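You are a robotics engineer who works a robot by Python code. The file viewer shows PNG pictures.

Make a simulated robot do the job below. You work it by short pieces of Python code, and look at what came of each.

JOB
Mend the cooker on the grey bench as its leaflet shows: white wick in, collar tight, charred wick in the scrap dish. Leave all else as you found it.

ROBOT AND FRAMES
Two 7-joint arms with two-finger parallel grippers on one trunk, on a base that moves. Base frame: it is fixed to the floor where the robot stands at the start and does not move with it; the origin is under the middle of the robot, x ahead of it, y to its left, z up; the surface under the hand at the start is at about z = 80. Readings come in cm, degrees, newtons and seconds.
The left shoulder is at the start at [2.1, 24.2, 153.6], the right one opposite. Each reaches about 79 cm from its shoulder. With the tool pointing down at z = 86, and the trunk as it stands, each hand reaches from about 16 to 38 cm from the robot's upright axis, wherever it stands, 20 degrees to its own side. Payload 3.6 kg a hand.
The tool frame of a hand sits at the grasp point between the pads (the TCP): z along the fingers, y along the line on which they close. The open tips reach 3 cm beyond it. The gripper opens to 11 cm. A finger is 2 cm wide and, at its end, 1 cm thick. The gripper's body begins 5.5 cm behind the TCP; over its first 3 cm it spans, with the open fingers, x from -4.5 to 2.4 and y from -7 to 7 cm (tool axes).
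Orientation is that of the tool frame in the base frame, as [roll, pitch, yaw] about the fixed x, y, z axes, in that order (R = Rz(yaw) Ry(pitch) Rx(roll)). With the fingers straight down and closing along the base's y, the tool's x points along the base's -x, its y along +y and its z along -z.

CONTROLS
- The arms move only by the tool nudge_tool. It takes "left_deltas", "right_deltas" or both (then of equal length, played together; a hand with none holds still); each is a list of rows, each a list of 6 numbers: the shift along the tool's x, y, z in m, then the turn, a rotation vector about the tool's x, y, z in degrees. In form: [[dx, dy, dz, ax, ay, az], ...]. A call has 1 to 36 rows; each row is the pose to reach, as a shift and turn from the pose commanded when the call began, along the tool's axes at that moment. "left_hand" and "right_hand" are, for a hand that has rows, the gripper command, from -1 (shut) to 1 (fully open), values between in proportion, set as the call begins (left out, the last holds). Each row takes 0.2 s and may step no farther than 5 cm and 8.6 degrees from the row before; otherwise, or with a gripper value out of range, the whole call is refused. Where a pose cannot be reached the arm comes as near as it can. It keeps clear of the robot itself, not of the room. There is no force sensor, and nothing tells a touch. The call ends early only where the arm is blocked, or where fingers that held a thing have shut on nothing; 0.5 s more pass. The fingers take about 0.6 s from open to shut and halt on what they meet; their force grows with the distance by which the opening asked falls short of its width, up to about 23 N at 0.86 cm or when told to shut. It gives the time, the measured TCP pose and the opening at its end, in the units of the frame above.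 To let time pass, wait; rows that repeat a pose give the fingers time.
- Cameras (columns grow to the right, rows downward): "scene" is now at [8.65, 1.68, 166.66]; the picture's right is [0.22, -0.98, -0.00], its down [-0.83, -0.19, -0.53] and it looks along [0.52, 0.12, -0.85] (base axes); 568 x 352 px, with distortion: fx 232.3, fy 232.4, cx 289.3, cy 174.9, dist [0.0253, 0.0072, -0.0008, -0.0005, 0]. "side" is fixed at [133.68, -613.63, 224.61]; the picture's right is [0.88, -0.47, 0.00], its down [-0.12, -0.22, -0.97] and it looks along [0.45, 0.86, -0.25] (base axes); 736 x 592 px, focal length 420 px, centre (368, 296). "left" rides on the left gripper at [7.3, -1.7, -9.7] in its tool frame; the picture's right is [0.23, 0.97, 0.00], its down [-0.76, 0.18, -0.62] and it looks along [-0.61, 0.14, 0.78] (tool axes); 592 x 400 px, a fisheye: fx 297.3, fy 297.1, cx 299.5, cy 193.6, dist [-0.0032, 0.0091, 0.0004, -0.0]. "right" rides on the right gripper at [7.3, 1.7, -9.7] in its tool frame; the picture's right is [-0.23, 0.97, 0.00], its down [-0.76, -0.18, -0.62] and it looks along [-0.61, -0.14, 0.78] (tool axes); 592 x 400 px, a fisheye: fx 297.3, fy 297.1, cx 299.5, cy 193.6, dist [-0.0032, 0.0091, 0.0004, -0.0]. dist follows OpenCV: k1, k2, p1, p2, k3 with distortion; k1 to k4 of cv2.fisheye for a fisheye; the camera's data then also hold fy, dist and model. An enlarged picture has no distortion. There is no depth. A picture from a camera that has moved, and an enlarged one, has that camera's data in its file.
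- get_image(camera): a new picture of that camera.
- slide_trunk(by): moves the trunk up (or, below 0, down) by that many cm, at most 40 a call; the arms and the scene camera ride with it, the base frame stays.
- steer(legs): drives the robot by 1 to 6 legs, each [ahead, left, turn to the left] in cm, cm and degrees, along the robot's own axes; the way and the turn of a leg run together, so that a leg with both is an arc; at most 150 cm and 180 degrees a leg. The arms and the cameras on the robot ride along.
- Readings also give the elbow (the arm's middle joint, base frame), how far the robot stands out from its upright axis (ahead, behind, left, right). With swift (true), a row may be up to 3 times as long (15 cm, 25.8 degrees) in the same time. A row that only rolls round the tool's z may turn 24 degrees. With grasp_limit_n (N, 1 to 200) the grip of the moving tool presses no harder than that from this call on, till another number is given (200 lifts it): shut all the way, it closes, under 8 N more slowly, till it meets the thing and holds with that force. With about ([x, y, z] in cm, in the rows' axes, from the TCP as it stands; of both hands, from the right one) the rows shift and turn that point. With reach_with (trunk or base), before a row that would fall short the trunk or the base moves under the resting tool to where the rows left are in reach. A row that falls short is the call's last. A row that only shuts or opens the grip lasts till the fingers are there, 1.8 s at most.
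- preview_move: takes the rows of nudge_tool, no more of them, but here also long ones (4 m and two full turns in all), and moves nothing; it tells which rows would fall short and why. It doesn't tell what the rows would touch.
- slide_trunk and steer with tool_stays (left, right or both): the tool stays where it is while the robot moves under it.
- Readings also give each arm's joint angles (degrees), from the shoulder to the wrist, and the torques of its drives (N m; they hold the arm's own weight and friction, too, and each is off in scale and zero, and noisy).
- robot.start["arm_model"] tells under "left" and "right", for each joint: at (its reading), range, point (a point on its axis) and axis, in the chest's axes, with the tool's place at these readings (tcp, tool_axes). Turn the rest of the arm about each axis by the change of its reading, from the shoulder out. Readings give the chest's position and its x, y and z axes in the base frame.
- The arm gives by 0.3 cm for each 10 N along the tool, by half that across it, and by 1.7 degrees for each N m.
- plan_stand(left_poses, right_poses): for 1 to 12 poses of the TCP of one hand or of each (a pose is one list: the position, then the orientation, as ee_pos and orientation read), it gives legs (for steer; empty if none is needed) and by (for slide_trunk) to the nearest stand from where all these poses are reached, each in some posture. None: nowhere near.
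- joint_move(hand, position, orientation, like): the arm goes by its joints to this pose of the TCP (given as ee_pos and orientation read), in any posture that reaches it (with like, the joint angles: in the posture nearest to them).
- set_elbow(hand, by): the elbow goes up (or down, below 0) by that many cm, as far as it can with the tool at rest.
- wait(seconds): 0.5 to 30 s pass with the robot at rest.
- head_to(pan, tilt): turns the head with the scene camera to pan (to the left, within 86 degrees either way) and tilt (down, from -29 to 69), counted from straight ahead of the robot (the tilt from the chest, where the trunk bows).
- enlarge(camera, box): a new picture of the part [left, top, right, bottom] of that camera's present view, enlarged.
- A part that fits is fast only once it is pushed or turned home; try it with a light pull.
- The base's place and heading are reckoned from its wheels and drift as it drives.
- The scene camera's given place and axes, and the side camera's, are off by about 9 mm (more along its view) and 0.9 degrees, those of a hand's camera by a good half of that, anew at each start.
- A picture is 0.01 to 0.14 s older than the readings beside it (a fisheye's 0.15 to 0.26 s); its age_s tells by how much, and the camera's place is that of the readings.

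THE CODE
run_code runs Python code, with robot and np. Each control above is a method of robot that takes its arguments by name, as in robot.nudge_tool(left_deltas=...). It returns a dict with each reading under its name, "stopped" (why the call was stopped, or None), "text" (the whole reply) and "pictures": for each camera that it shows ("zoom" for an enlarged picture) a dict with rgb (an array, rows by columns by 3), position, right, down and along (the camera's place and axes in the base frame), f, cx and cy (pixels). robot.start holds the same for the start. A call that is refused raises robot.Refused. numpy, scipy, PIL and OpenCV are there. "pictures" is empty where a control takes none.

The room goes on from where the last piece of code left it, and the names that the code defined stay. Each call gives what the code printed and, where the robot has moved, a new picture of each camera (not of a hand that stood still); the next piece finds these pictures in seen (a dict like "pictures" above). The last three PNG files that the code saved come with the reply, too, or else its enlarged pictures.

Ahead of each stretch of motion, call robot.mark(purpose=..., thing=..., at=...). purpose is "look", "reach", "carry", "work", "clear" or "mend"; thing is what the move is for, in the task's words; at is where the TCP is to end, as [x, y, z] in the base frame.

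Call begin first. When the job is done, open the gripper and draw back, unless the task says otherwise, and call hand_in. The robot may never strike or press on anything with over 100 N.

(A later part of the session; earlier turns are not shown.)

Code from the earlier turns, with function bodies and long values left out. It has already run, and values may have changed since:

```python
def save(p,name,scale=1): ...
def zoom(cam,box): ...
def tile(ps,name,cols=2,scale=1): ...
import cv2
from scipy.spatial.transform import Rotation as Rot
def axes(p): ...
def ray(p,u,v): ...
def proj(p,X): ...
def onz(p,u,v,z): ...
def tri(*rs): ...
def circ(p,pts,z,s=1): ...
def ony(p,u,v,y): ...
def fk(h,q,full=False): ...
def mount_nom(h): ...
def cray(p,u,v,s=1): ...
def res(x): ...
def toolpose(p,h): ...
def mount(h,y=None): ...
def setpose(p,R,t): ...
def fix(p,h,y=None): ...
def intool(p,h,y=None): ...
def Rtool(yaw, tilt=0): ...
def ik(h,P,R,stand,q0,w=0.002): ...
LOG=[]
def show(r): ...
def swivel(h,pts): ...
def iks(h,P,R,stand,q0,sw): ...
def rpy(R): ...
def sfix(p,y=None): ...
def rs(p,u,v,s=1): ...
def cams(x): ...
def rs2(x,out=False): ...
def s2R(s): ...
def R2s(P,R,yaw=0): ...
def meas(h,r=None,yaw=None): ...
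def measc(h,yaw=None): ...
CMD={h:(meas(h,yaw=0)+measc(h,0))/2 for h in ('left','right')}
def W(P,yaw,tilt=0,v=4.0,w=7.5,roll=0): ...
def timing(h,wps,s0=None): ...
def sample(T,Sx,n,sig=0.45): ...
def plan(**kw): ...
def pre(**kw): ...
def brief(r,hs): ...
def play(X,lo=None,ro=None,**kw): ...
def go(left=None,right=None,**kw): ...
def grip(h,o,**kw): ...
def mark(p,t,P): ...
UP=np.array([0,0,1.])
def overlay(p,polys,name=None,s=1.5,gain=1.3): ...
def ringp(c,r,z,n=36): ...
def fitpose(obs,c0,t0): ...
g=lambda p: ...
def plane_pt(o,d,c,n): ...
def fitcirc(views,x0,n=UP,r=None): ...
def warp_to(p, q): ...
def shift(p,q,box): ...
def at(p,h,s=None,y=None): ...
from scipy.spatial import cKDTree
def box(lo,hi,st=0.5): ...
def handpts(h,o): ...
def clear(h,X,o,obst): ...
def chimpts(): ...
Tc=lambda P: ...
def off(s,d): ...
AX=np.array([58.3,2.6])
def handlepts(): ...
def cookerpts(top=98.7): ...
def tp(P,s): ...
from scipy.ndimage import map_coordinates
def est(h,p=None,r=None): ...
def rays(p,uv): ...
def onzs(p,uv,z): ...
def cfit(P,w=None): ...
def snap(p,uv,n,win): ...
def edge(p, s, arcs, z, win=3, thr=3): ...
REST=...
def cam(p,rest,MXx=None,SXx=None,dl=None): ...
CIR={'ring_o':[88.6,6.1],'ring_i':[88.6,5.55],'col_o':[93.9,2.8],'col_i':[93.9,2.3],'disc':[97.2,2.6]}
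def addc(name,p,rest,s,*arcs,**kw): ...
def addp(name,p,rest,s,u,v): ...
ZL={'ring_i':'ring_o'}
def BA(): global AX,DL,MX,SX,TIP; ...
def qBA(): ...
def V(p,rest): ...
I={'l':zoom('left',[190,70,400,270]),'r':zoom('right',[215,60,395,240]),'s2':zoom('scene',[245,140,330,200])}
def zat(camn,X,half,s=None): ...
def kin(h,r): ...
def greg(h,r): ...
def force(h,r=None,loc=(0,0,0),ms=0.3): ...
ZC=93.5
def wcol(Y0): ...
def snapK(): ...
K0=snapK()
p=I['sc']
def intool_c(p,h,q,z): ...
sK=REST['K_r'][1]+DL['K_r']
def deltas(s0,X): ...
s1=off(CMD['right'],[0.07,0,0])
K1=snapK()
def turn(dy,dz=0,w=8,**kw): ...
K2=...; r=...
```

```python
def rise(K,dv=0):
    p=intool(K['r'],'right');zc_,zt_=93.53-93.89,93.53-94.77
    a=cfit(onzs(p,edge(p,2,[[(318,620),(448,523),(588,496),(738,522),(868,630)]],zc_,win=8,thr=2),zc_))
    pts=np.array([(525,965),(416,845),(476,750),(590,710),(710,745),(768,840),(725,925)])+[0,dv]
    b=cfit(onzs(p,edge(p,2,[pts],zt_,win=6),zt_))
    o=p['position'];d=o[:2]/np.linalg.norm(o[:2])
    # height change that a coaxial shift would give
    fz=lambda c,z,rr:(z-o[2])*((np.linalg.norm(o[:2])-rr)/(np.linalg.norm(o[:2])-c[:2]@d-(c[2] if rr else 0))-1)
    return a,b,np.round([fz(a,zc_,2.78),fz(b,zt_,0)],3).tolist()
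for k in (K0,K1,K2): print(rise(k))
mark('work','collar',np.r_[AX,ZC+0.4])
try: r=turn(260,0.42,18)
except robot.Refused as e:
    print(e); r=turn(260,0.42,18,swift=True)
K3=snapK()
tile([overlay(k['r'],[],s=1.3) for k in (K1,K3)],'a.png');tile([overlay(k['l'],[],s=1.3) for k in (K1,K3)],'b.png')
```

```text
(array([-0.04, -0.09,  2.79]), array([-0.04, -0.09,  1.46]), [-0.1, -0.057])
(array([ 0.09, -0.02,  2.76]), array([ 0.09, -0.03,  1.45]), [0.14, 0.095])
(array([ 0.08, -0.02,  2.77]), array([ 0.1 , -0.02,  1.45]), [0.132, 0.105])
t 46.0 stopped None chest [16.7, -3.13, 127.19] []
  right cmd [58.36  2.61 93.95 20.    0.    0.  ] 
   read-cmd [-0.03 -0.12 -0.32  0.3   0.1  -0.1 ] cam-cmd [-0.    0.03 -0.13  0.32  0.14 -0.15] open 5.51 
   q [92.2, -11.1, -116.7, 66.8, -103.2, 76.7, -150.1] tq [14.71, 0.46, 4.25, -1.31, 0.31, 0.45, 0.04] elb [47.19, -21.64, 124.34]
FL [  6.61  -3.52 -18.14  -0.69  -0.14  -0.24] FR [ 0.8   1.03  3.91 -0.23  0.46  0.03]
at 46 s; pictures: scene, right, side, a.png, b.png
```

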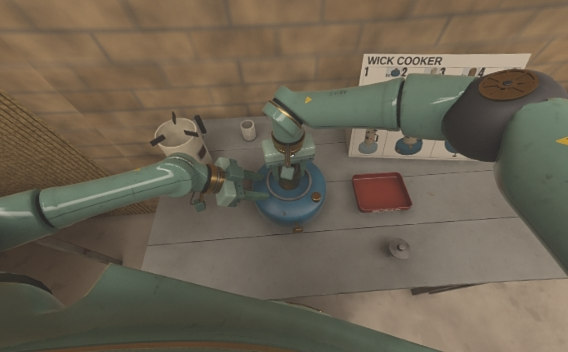

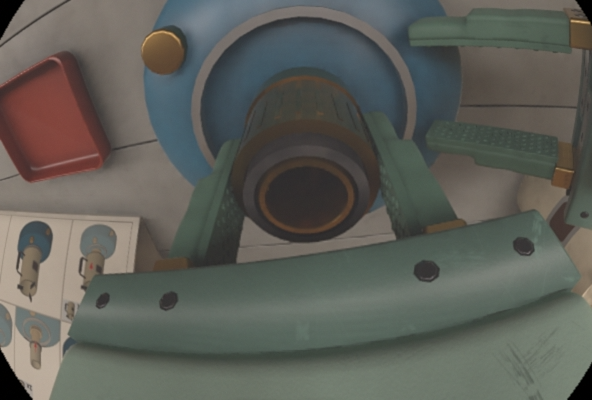

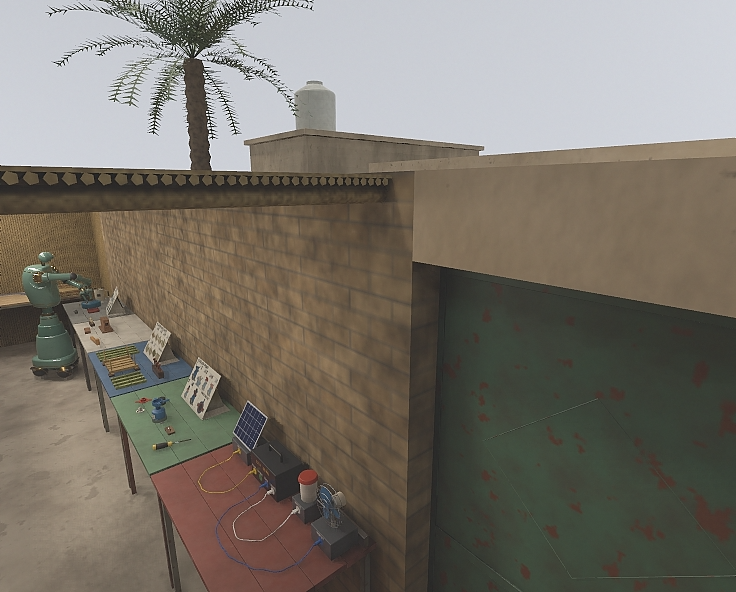

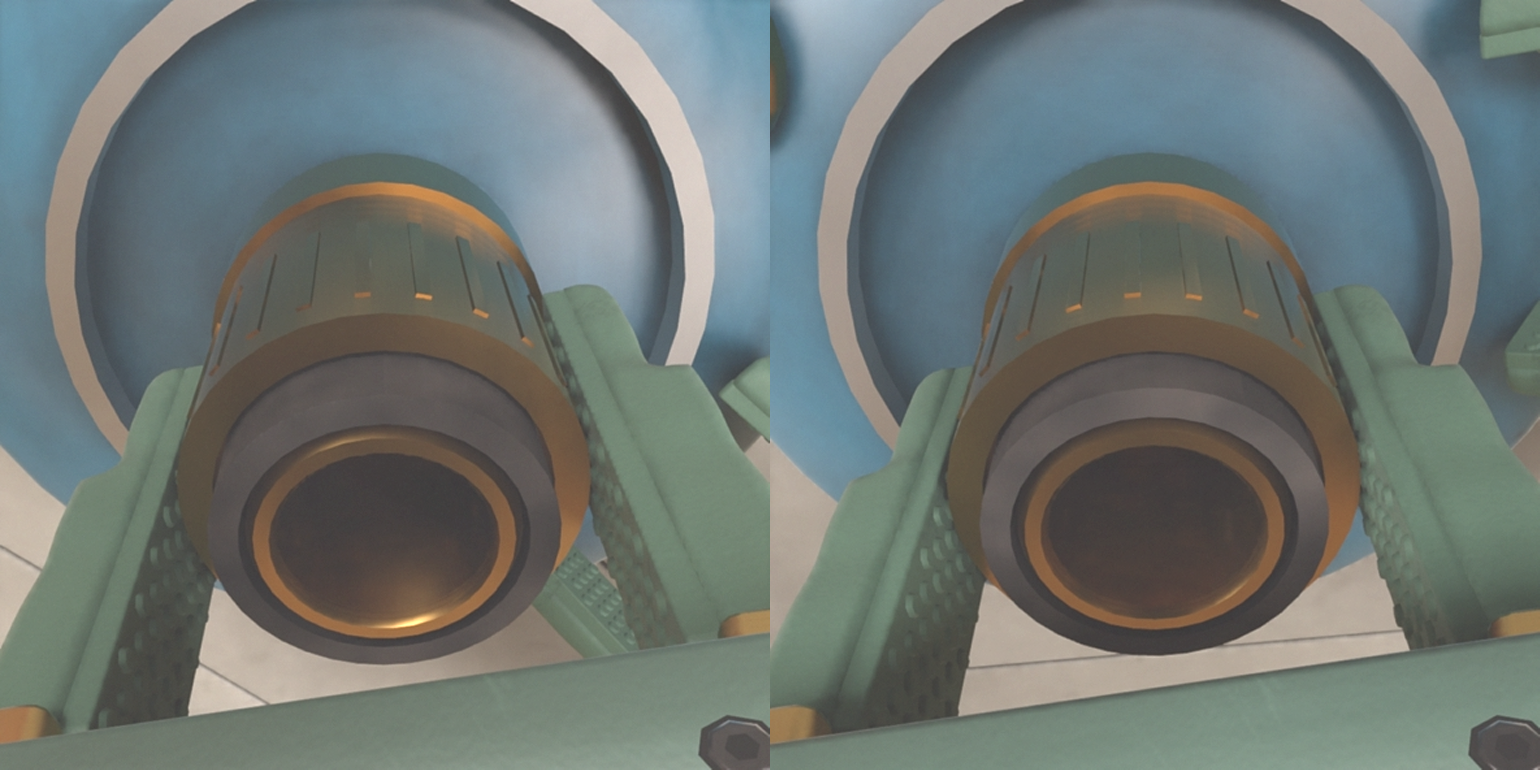

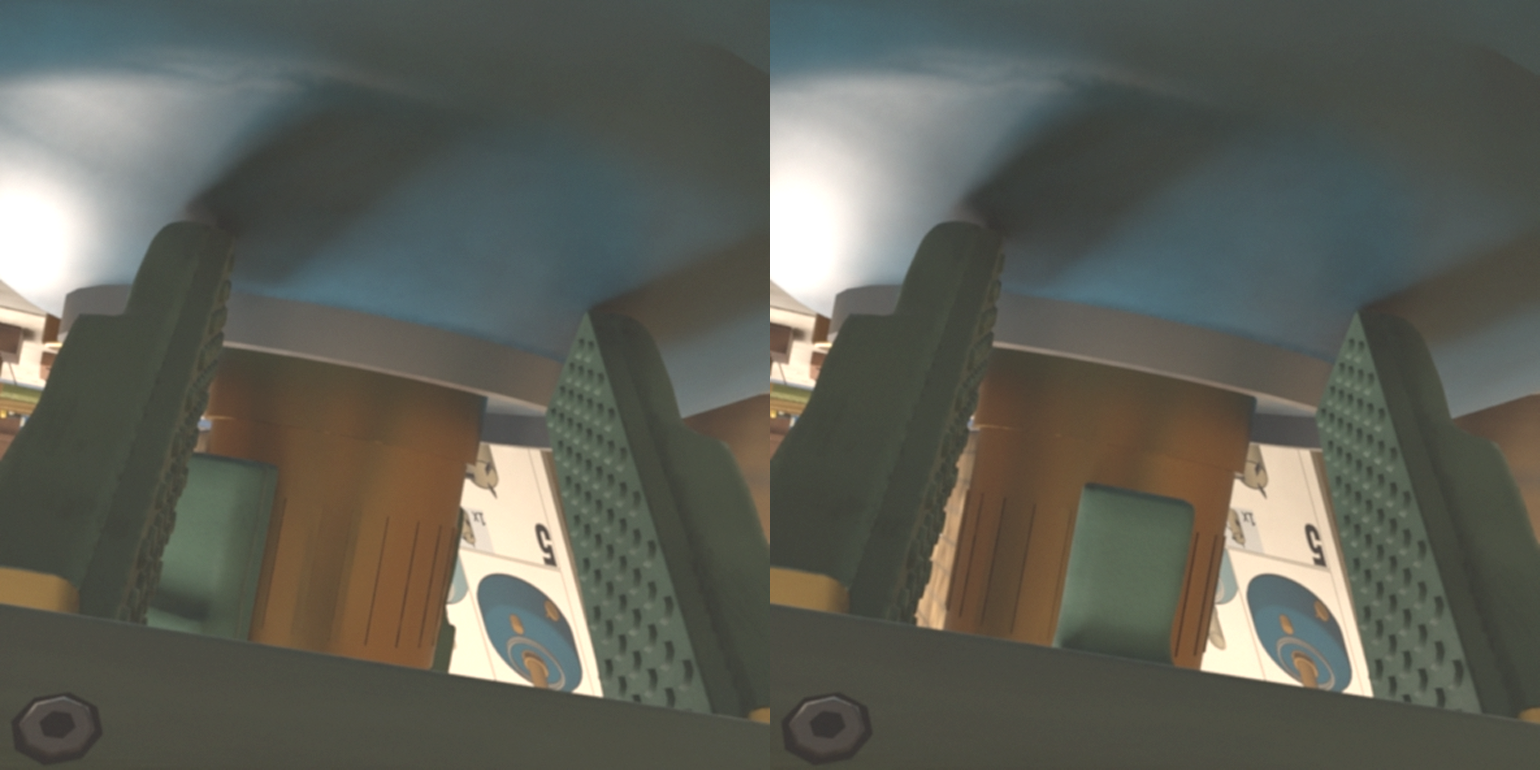

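```python
print(rise(K3,-10))
TOT=310
def rewind(yaw,z):
    s=CMD['right'].copy();s[3]=yaw;s[2]=z
    return go(right=[1,(s,1,23)],ro=7.0)
def stroke(dy,dz,w=18):
    s=CMD['right'].copy();s[3]+=dy;s[2]+=dz
    r=go(right=[2,(s,1,w)],ro=0);print('FL',force('left',loc=(.95,0,3.1)),'FR',force('right',ms=1));return r
mark('work','collar',np.r_[AX,ZC+0.2])
r=rewind(-300,93.68);K4=snapK();print(rise(K4,-10))
overlay(K4['r'],[],'a.png',s=1.3)
```

```text
(array([ 0.07, -0.02,  2.77]), array([ 0.06, -0.03,  1.48]), [0.123, 0.058])
t 49.7 stopped None chest [16.67, -3.15, 127.15] []
  right cmd [  58.36    2.61   93.68 -300.      0.      0.  ] 
   read-cmd [-0.08 -0.12 -0.06  0.   -0.1  -0.1 ] cam-cmd [-0.03 -0.04  0.02 -0.1  -0.02 -0.04] open 6.99 
   q [72.4, -7.0, -87.1, 66.7, -145.4, 104.6, 156.2] tq [12.67, -1.24, 3.29, 1.58, 0.12, 0.26, 0.03] elb [45.51, -23.08, 115.64]
(array([0.03, 0.04, 2.76]), array([ 0.07, -0.02,  1.48]), [0.047, 0.071])
at 50 s; pictures: scene, right, side, a.png
```

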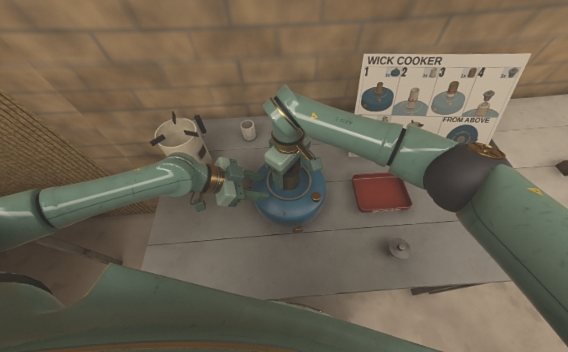

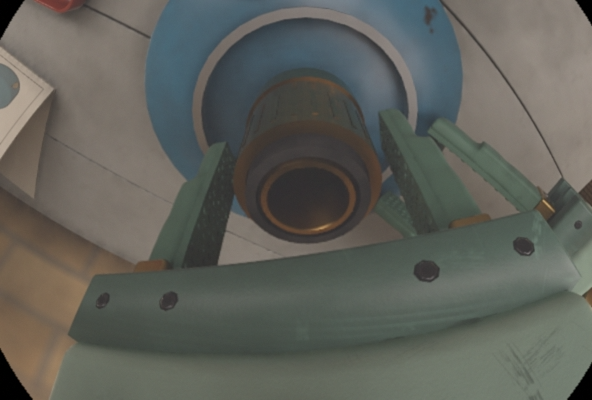

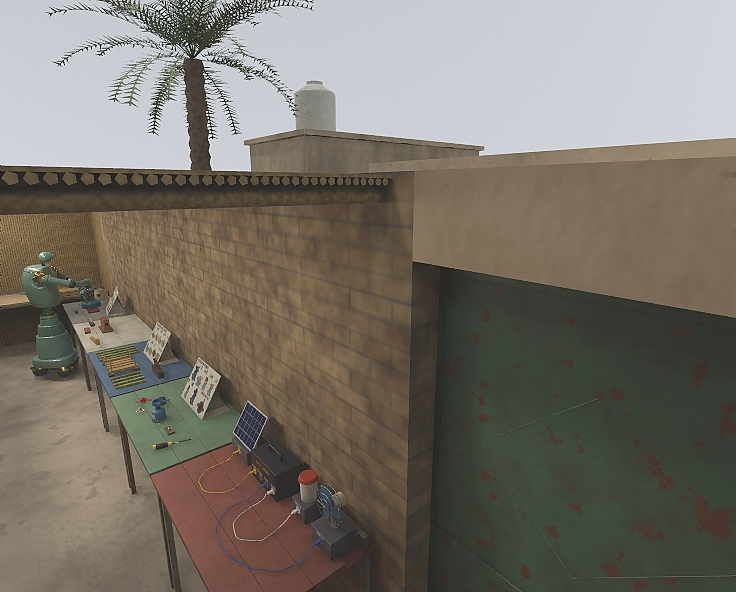

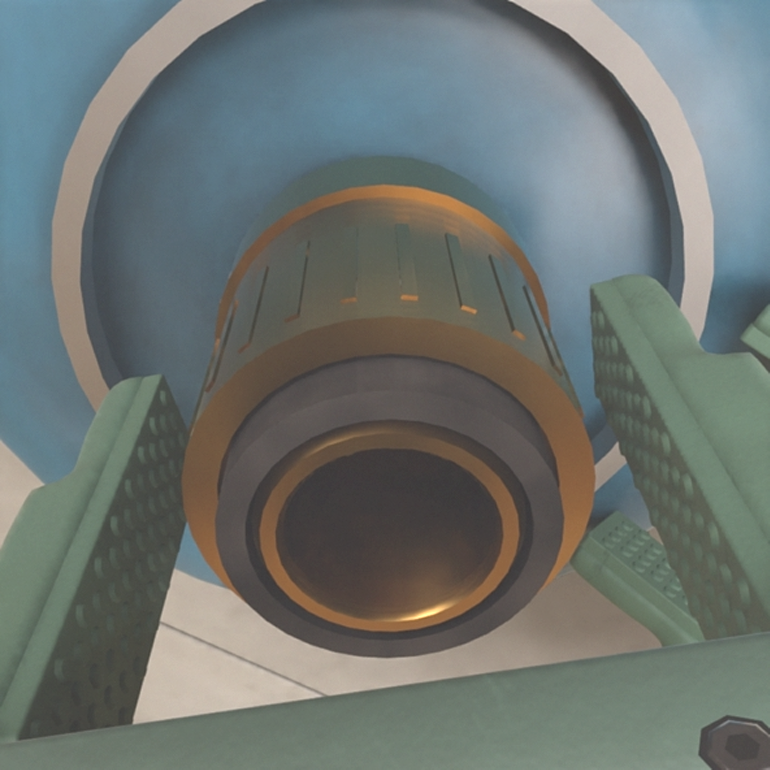

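```python
def score_circle(p,c,r,z,a0=0,a1=360):
    a=np.radians(np.arange(a0,a1,3.))
    if 'bl' not in p:p['bl']=cv2.GaussianBlur(p['rgb'].astype(np.float32),(0,0),1.2)
    im=p['bl'];o=[]
    for dr in (-.025,.025):
        uv=proj(p,np.c_[c[0]+(r+dr)*np.cos(a),c[1]+(r+dr)*np.sin(a),np.full(len(a),z)])
        o.append(np.stack([map_coordinates(im[...,k],[uv[:,1],uv[:,0]],order=1,mode='nearest') for k in range(3)],1))
    return np.sqrt(np.linalg.norm(o[0]-o[1],axis=1)).mean()
from scipy.optimize import minimize
def locate(p,circs,x0,zr=(0,)):
    f=lambda x:-sum(score_circle(p,x[:2],r,x[2]+dz,a0,a1) for r,dz,a0,a1 in circs)
    st=min(([x0[0]+i,x0[1]+j,x0[2]+k] for k in zr for i in (-.08,0,.08) for j in (-.06,0,.06)),key=f)
    m=minimize(f,st,method='Nelder-Mead',options=dict(initial_simplex=np.array(st)+np.r_[np.zeros((1,3)),np.eye(3)*.04],xatol=.002,fatol=1e-4));return m.x
TANK_T=[(1.67,0,60,300),(1.45,0,0,360),(6.06,6.18,20,100),(6.06,6.18,-100,-20)]
def rise(K):
    p=intool(K['r'],'right')
    a=locate(p,[(2.78,0,-110,120),(2.96,4.33,-45,70)],[0.05,0,-0.36],np.arange(-.4,.41,.08))
    b=locate(p,TANK_T,[0.05,0,-1.24],np.arange(-.3,1.0,.08))
    return 'collar',np.round(a,3).tolist(),'tube',np.round(b,3).tolist(),'tube above collar',round(a[2]-b[2],3)
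for k in (K0,K1,K2,K3,K4): print(rise(k))
mark('work','collar',np.r_[AX,ZC+0.6])
r=stroke(320,0.47);TOT+=320;K5=snapK();print(rise(K5))
tile([overlay(k['r'],[],s=1.3) for k in (K4,K5)],'a.png');tile([overlay(k['l'],[],s=1.3) for k in (K4,K5)],'b.png')
```

```text
('collar', [-0.036, -0.09, -0.347], 'tube', [-0.038, -0.09, -1.246], 'tube above collar', np.float64(0.899))
('collar', [0.042, -0.019, -0.294], 'tube', [0.04, -0.019, -1.192], 'tube above collar', np.float64(0.898))
('collar', [0.045, -0.02, -0.301], 'tube', [0.043, -0.017, -1.17], 'tube above collar', np.float64(0.869))
('collar', [0.047, -0.018, -0.31], 'tube', [0.047, -0.017, -1.029], 'tube above collar', np.float64(0.719))
('collar', [-0.005, 0.031, -0.313], 'tube', [-0.008, 0.033, -1.035], 'tube above collar', np.float64(0.723))
t 54.8 stopped None chest [16.68, -3.14, 127.19] []
  right cmd [58.36  2.61 94.15 20.    0.    0.  ] 
   read-cmd [-0.18  0.01 -0.35  0.2  -0.    0.  ] cam-cmd [-0.04  0.01 -0.27  0.12  0.02 -0.03] open 5.55 
   q [92.7, -11.1, -117.1, 67.2, -102.4, 76.4, -149.8] tq [16.39, 1.01, 4.73, -2.38, -0.38, -0.08, 0.06] elb [47.37, -21.3, 125.24]
FL [  6.44  -4.59 -18.14  -0.62  -0.15  -0.25] FR [ 3.09  1.6   5.4  -0.23  0.05  0.02]
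('collar', [-0.082, -0.022, -0.317], 'tube', [-0.082, -0.018, -0.863], 'tube above collar', np.float64(0.545))
at 55 s; pictures: scene, right, side, a.png, b.png
```

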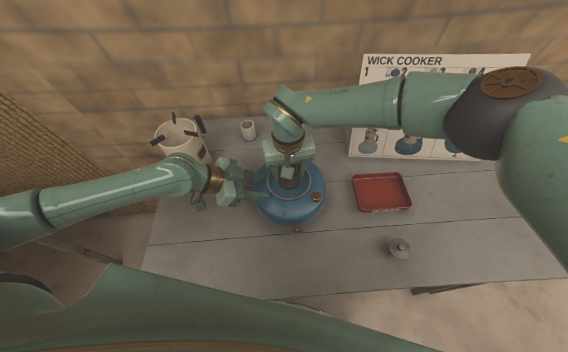

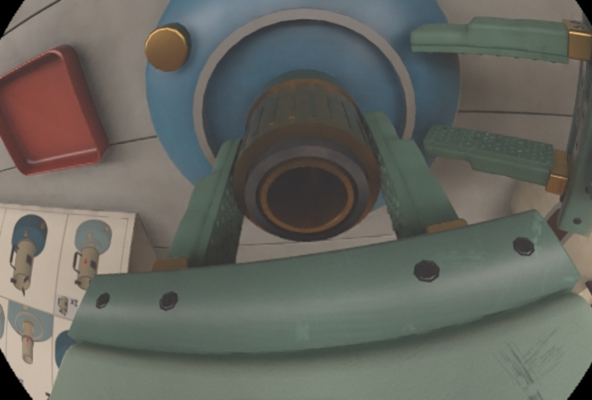

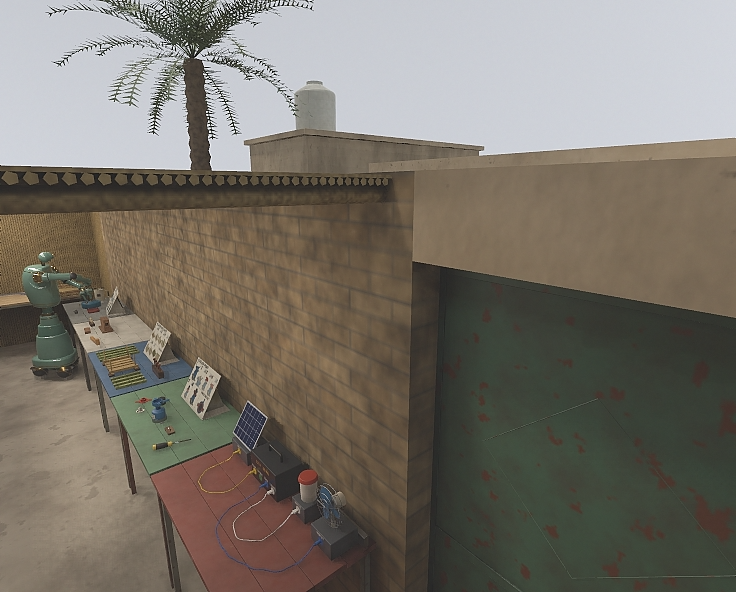

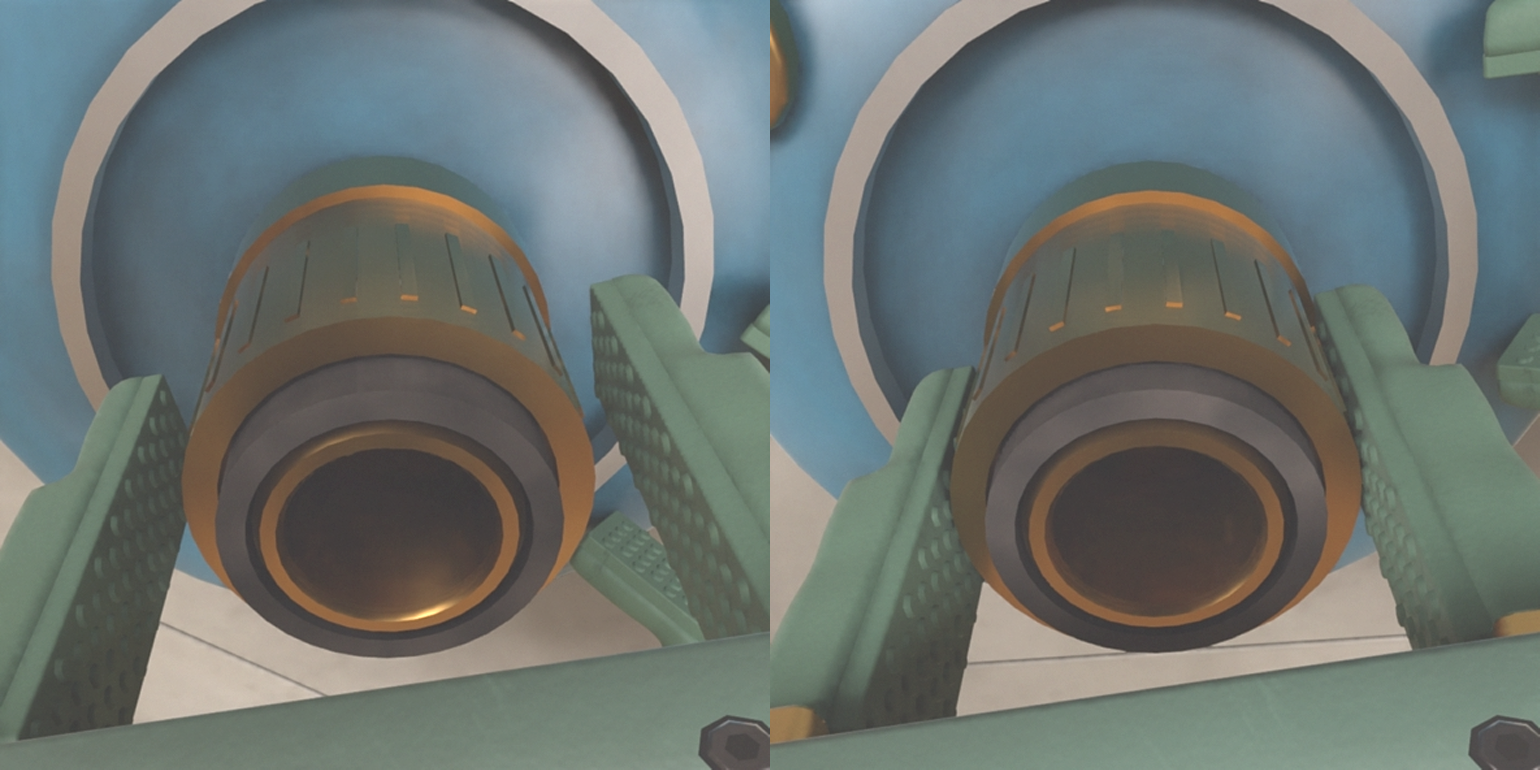

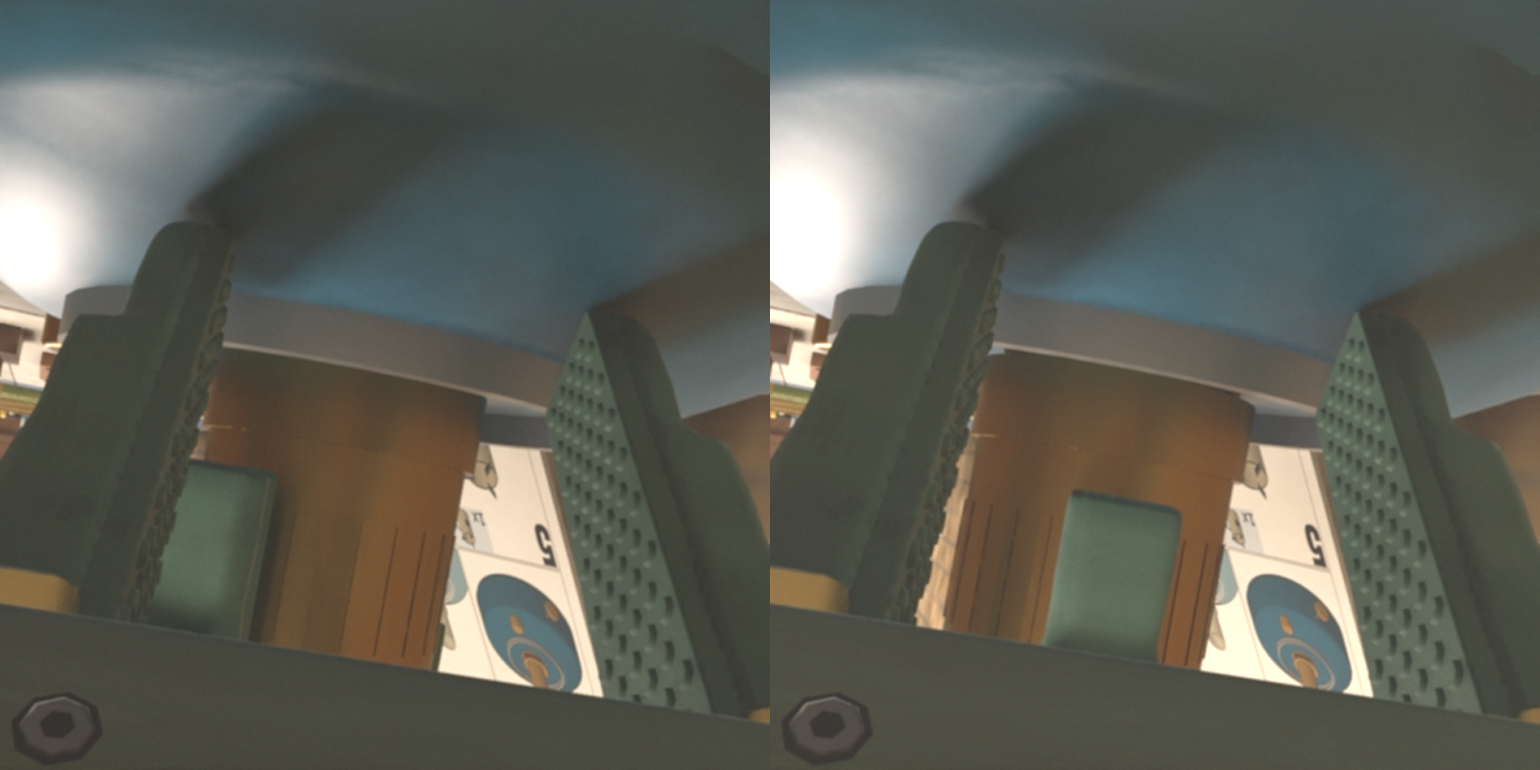

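```python
def stroke(dy,dz,w=18):
    s=CMD['right'].copy();s[3]+=dy;s[2]+=dz
    grip('right',0)
    r=go(right=[(s,1,w)]);print('FL',force('left',loc=(.95,0,3.1)),'FR',force('right',ms=1));return r
mark('work','collar',np.r_[AX,ZC+0.4])
r=rewind(-300,93.86);K6=snapK();print(rise(K6))
r=stroke(320,0.47);TOT+=320;K7=snapK();print(rise(K7))
tile([overlay(k['r'],[],s=1.3) for k in (K6,K7)],'a.png');tile([overlay(k['l'],[],s=1.3) for k in (K6,K7)],'b.png')
```

```text
t 58.6 stopped None chest [16.69, -3.24, 127.11] []
  right cmd [  58.36    2.61   93.86 -300.      0.      0.  ] 
   read-cmd [-0.09 -0.09  0.13 -0.1   0.1   0.  ] cam-cmd [-0.11 -0.01 -0.03 -0.1   0.1  -0.1 ] open 7.09 
   q [73.2, -6.7, -87.7, 67.2, -144.2, 104.1, 156.9] tq [12.96, -1.26, 3.42, 1.04, 0.17, 0.28, 0.05] elb [45.69, -23.14, 115.59]
('collar', [-0.008, -0.025, -0.372], 'tube', [-0.008, -0.023, -0.923], 'tube above collar', np.float64(0.55))
t 59.6 stopped None chest [16.7, -3.24, 127.11] []
  right cmd [  58.36    2.61   93.86 -300.      0.      0.  ] 
   read-cmd [-0.09 -0.08  0.14  0.1   0.1  -0.1 ] cam-cmd [-0.11 -0.01 -0.02 -0.08  0.13 -0.16] open 5.47 
   q [73.2, -6.7, -87.8, 67.3, -144.3, 104.0, 156.9] tq [11.51, -1.45, 3.16, 1.17, 0.4, 0.42, 0.05] elb [45.69, -23.14, 115.59]
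t 64.0 stopped None chest [16.71, -3.23, 127.1] []
  right cmd [58.36  2.61 94.33 20.    0.    0.  ] 
   read-cmd [-0.22  0.03 -0.13  0.1   0.2   0.1 ] cam-cmd [-0.02 -0.01 -0.17  0.15  0.23  0.18] open 5.41 
   q [93.4, -10.8, -116.8, 67.8, -102.3, 76.5, -149.5] tq [13.81, 0.82, 3.61, -1.03, 0.17, 0.3, 0.07] elb [47.53, -21.68, 124.99]
FL [  3.95  -3.1  -16.03  -0.45  -0.39   0.12] FR [-0.88 -0.4   1.66  0.11 -0.06  0.01]
('collar', [-0.024, -0.028, -0.25], 'tube', [0.001, -0.071, -0.432], 'tube above collar', np.float64(0.182))
at 64 s; pictures: scene, right, side, a.png, b.png
```

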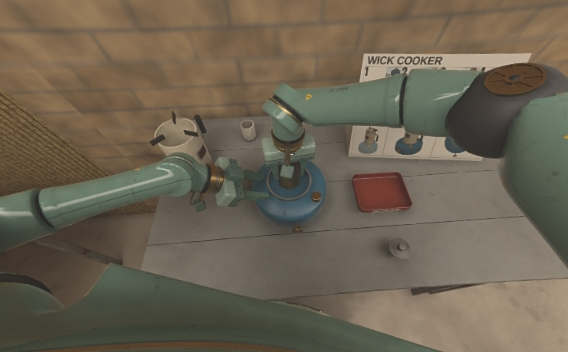

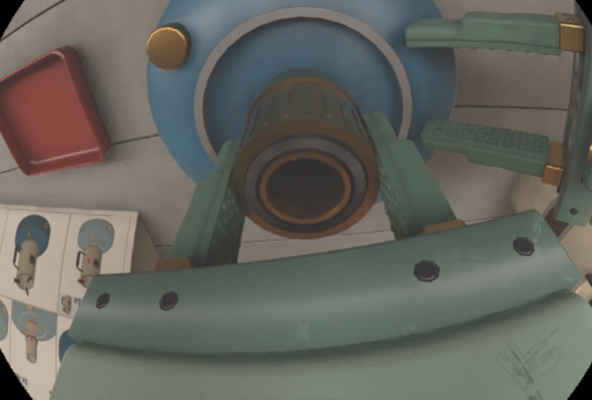

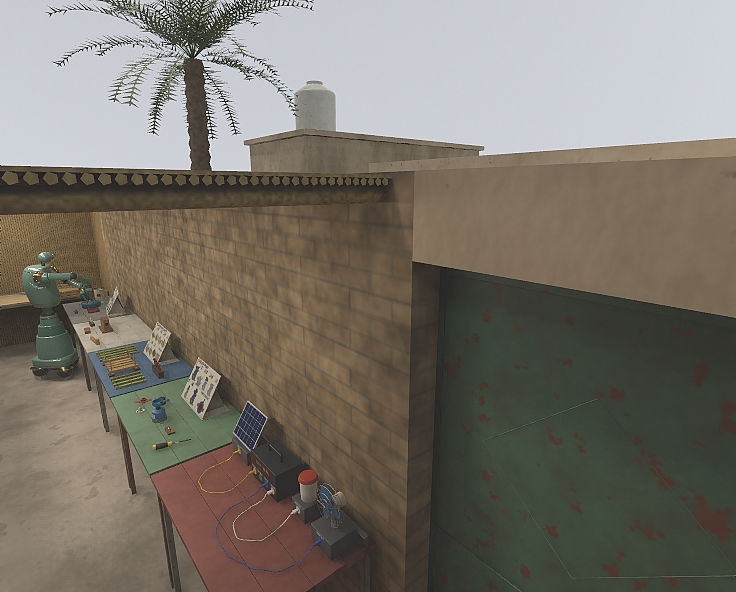

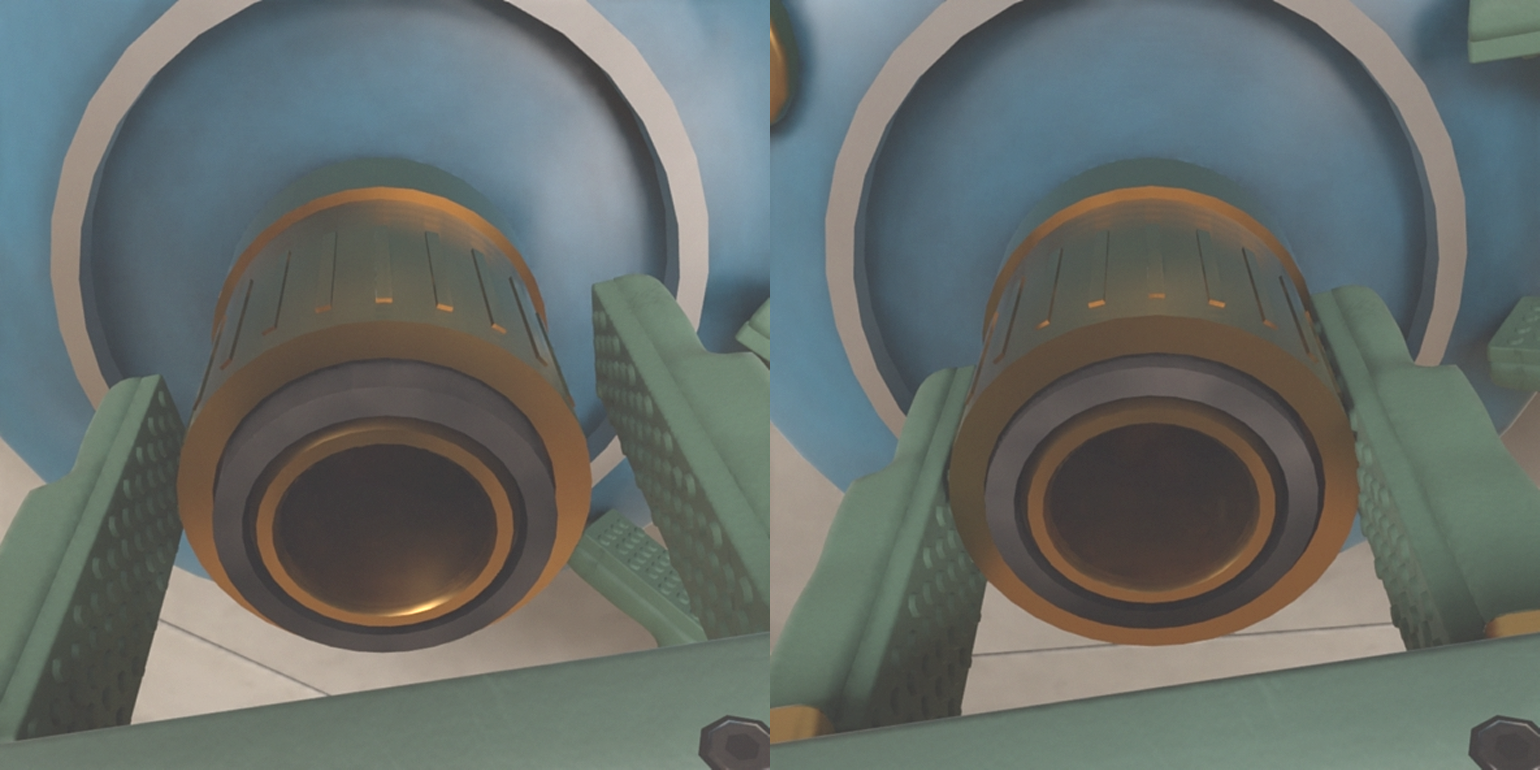

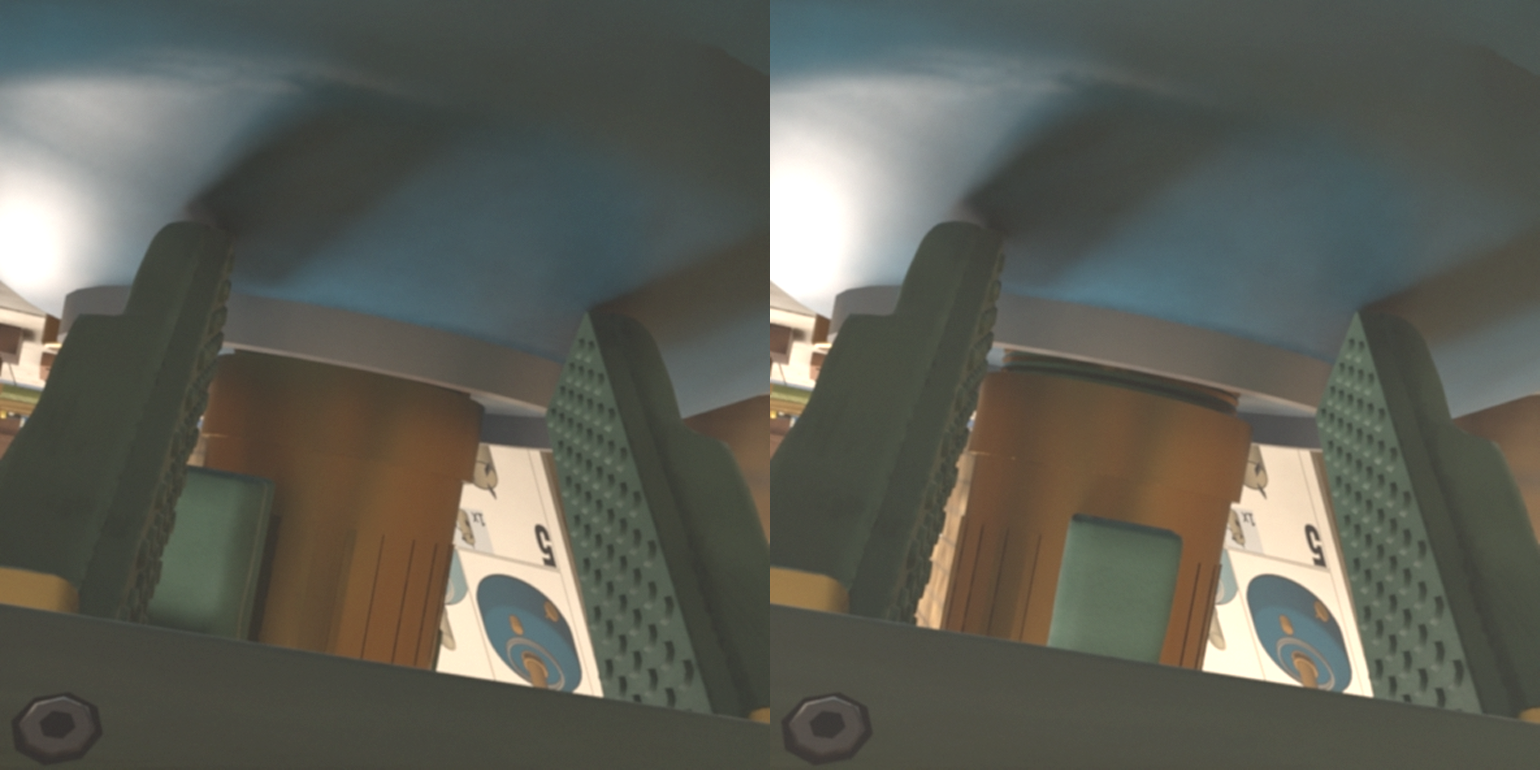

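```python
COL_FREE=CMD['right'].copy()
mark('carry','collar',off(COL_FREE,7.6*UP))
r=go(right=[(off(COL_FREE,1*UP),0.6,7),(off(COL_FREE,7.6*UP),1.8,7)]);print(force('right'))
K8=snapK()
tile([overlay(K8[k],[],s=1.3) for k in 'rl'],'a.png');overlay(K8['s2'],[],'b.png',2)
```

```text
t 65.7 stopped None chest [16.7, -3.23, 127.1] []
  right cmd [ 58.36   2.61 101.93  20.     0.     0.  ] 
   read-cmd [-0.19 -0.04  0.02  0.1   0.3   0.1 ] cam-cmd [-0.1   0.13 -0.    0.1   0.23  0.09] open 5.41 
   q [102.7, -8.5, -112.7, 73.5, -98.7, 82.5, -150.8] tq [13.08, 2.4, 3.67, -2.0, 0.14, 0.38, 0.05] elb [47.21, -22.88, 130.01]
[ 1.04 -0.03  0.54 -0.05  0.32  0.02]
at 66 s; pictures: scene, right, side, a.png, b.png
```

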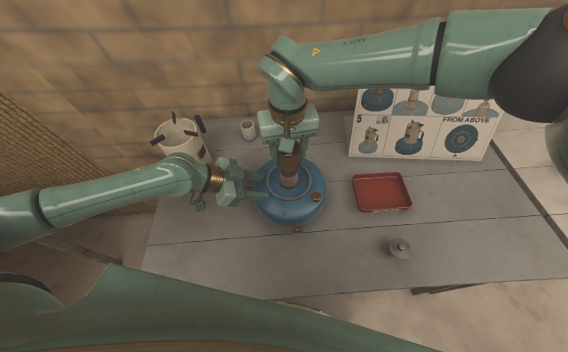

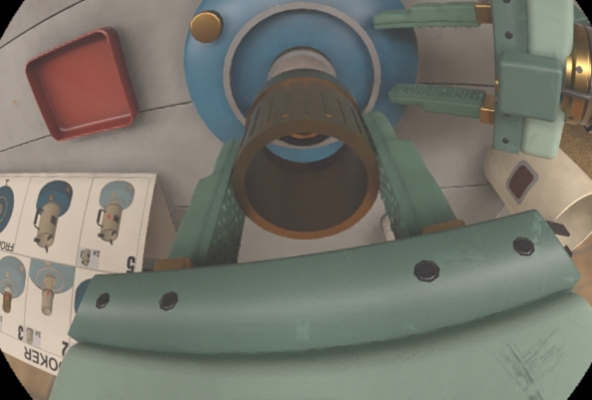

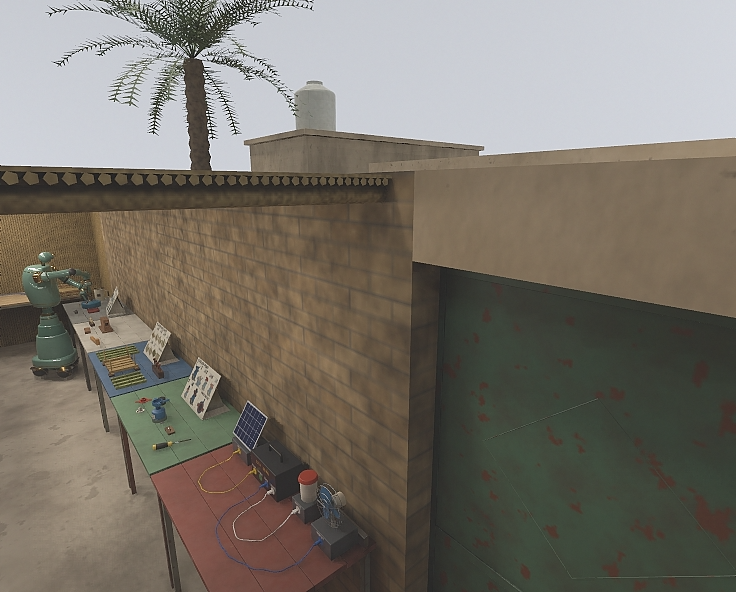

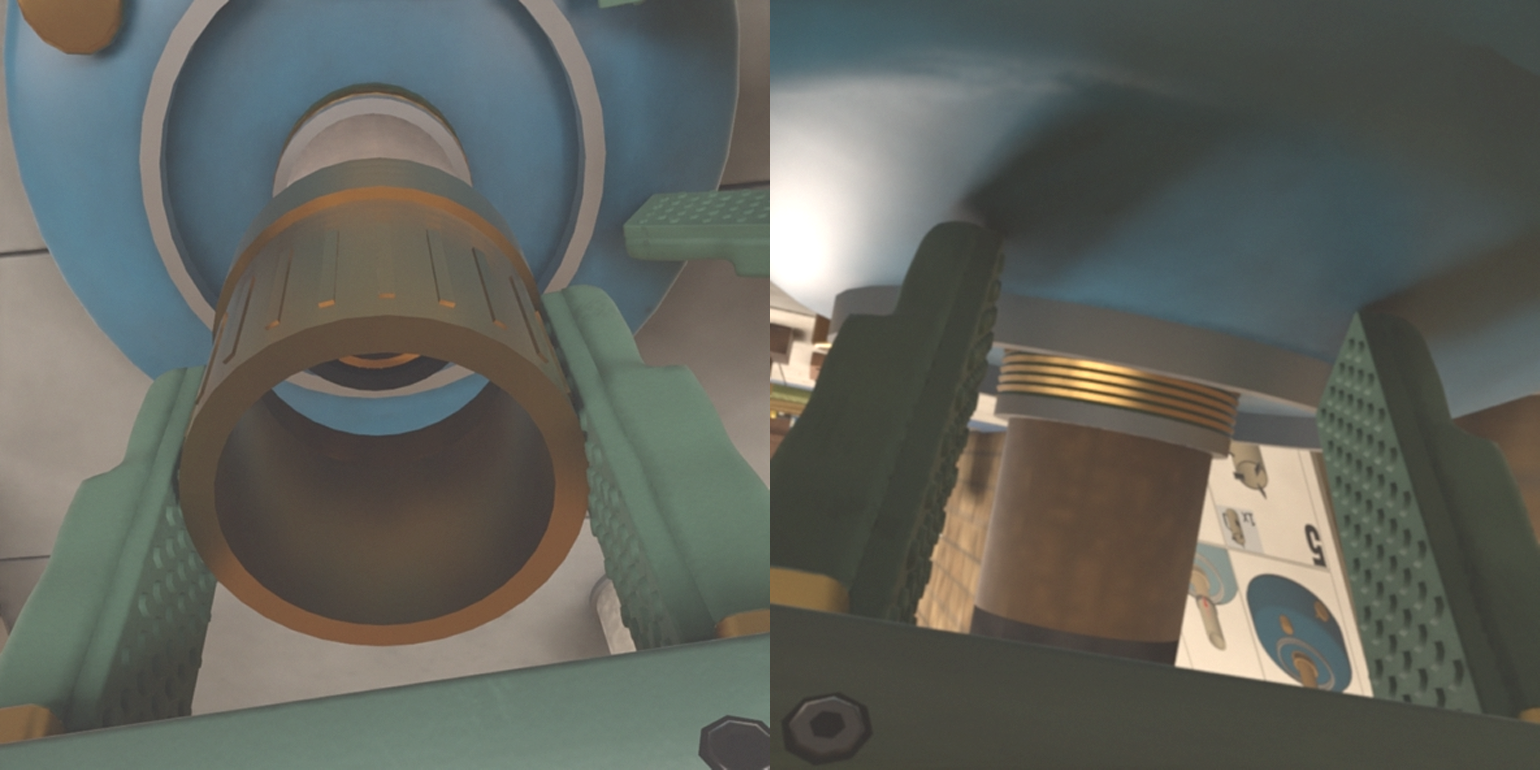

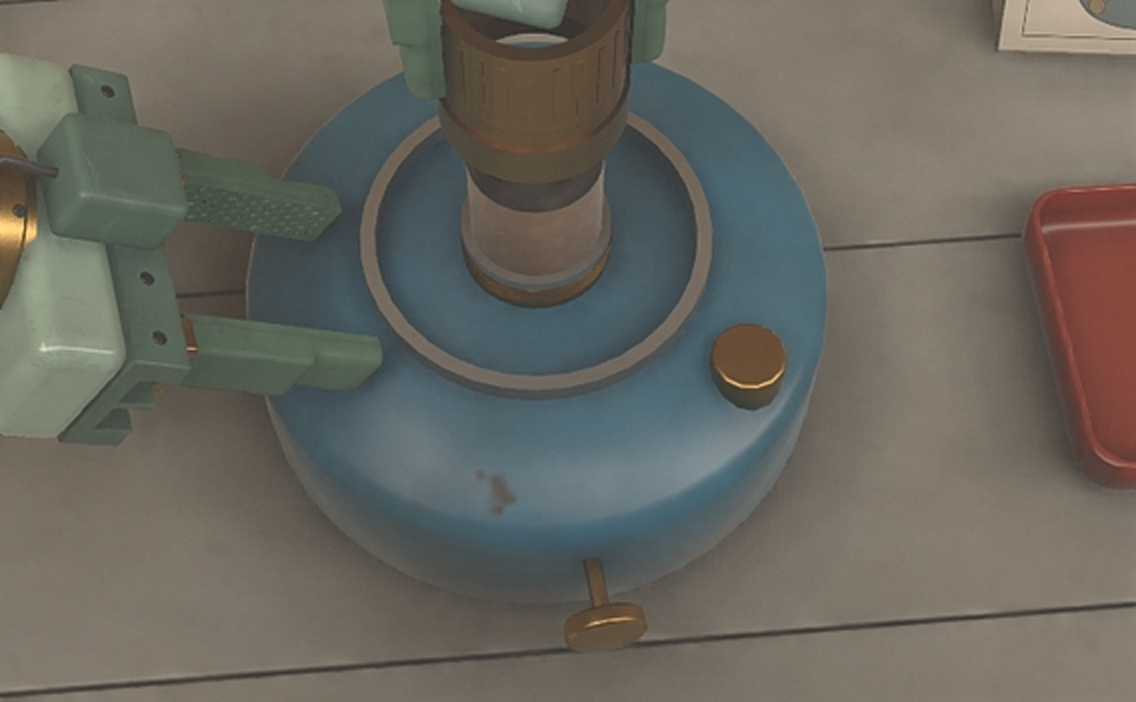

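```python
WY,WT=-70,30
def wgrasp(c,ztop,yaw,tilt=WT): return W(np.r_[c[:2],ztop-2.05]-Rtool(yaw,tilt)[:,2],yaw,tilt)[0]
sg=wgrasp(AX,94.77,WY);sl=CMD['left'];PARK=W([48,-36,103],15,0)[0]
wl=[1,(off(sl,1.6*UP),0.9,7),W([55.8,8.4,94],-67,39,v=2,w=5),(sg,1.6,4)]
wr=[W([56,-4,103],20,0,v=3),(PARK,4.2,7)]
X=plan(left=wl,right=wr);pre(left=wl,right=wr)
print(clear('left',X['left'],7,cookerpts(94.8)))
c=np.array([cKDTree(tp(handpts('right',5.5),b)).query(tp(handpts('left',7),a))[0].min() for a,b in zip(X['left'],X['right'])]);print(c);assert c.min()>4
mark('reach','charred wick',sg)
r=go(left=wl,right=wr,lo=7)
def snapL(): return {'l':zoom('left',[175,55,405,285]),'s2':zoom('scene',[252,140,332,200]),'cmd':CMD['left'].copy(),'est':est('left'),'log':LOG[-1]}
M0=snapL()
overlay(at(M0['l'],'left',M0['est']),[ringp(AX,6.06,88.59,60),ringp(AX,2.24,94.77),ringp(AX,1.67,94.77)],'a.png',2);overlay(M0['s2'],[],'b.png',2)
```

```text
{'left': 12, 'right': 12} every row is in reach
[0.08 0.07 0.72 1.43 1.55 1.96 1.45 0.8  0.64 0.69 0.7  0.7 ]
[ 7.5   9.38 11.62 13.74 15.37 17.55 20.18 22.99 25.9  29.   32.27 33.23]
t 69.2 stopped None chest [16.71, -3.29, 127.13] []
  left cmd [ 58.13   3.09  93.59 -70.    30.     0.  ] 
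   read-cmd [ 0.02  0.01 -0.13  0.2  -0.2   0.  ] cam-cmd [-0.02  0.08  0.02  0.4  -0.24 -0.06] open 7.05 
   q [45.1, 38.8, -60.2, 110.1, 79.4, -79.4, 16.1] tq [9.41, 1.2, 7.17, 4.66, 0.11, 0.33, 0.0] elb [40.15, 36.46, 108.78]
  right cmd [ 48. -36. 103.  15.   0.   0.] 
   read-cmd [-0.05 -0.15 -0.32  0.2  -0.3  -0.1 ] cam-cmd [ 0.17 -0.18 -0.26  0.13 -0.25 -0.01] open 5.41 
   q [120.1, 63.8, -131.2, 124.9, -114.5, 81.9, -166.2] tq [9.25, -1.66, 3.86, -0.58, 0.07, 0.3, 0.06] elb [29.47, -55.72, 132.1]
at 69 s; pictures: scene, right, left, side, a.png, b.png
```

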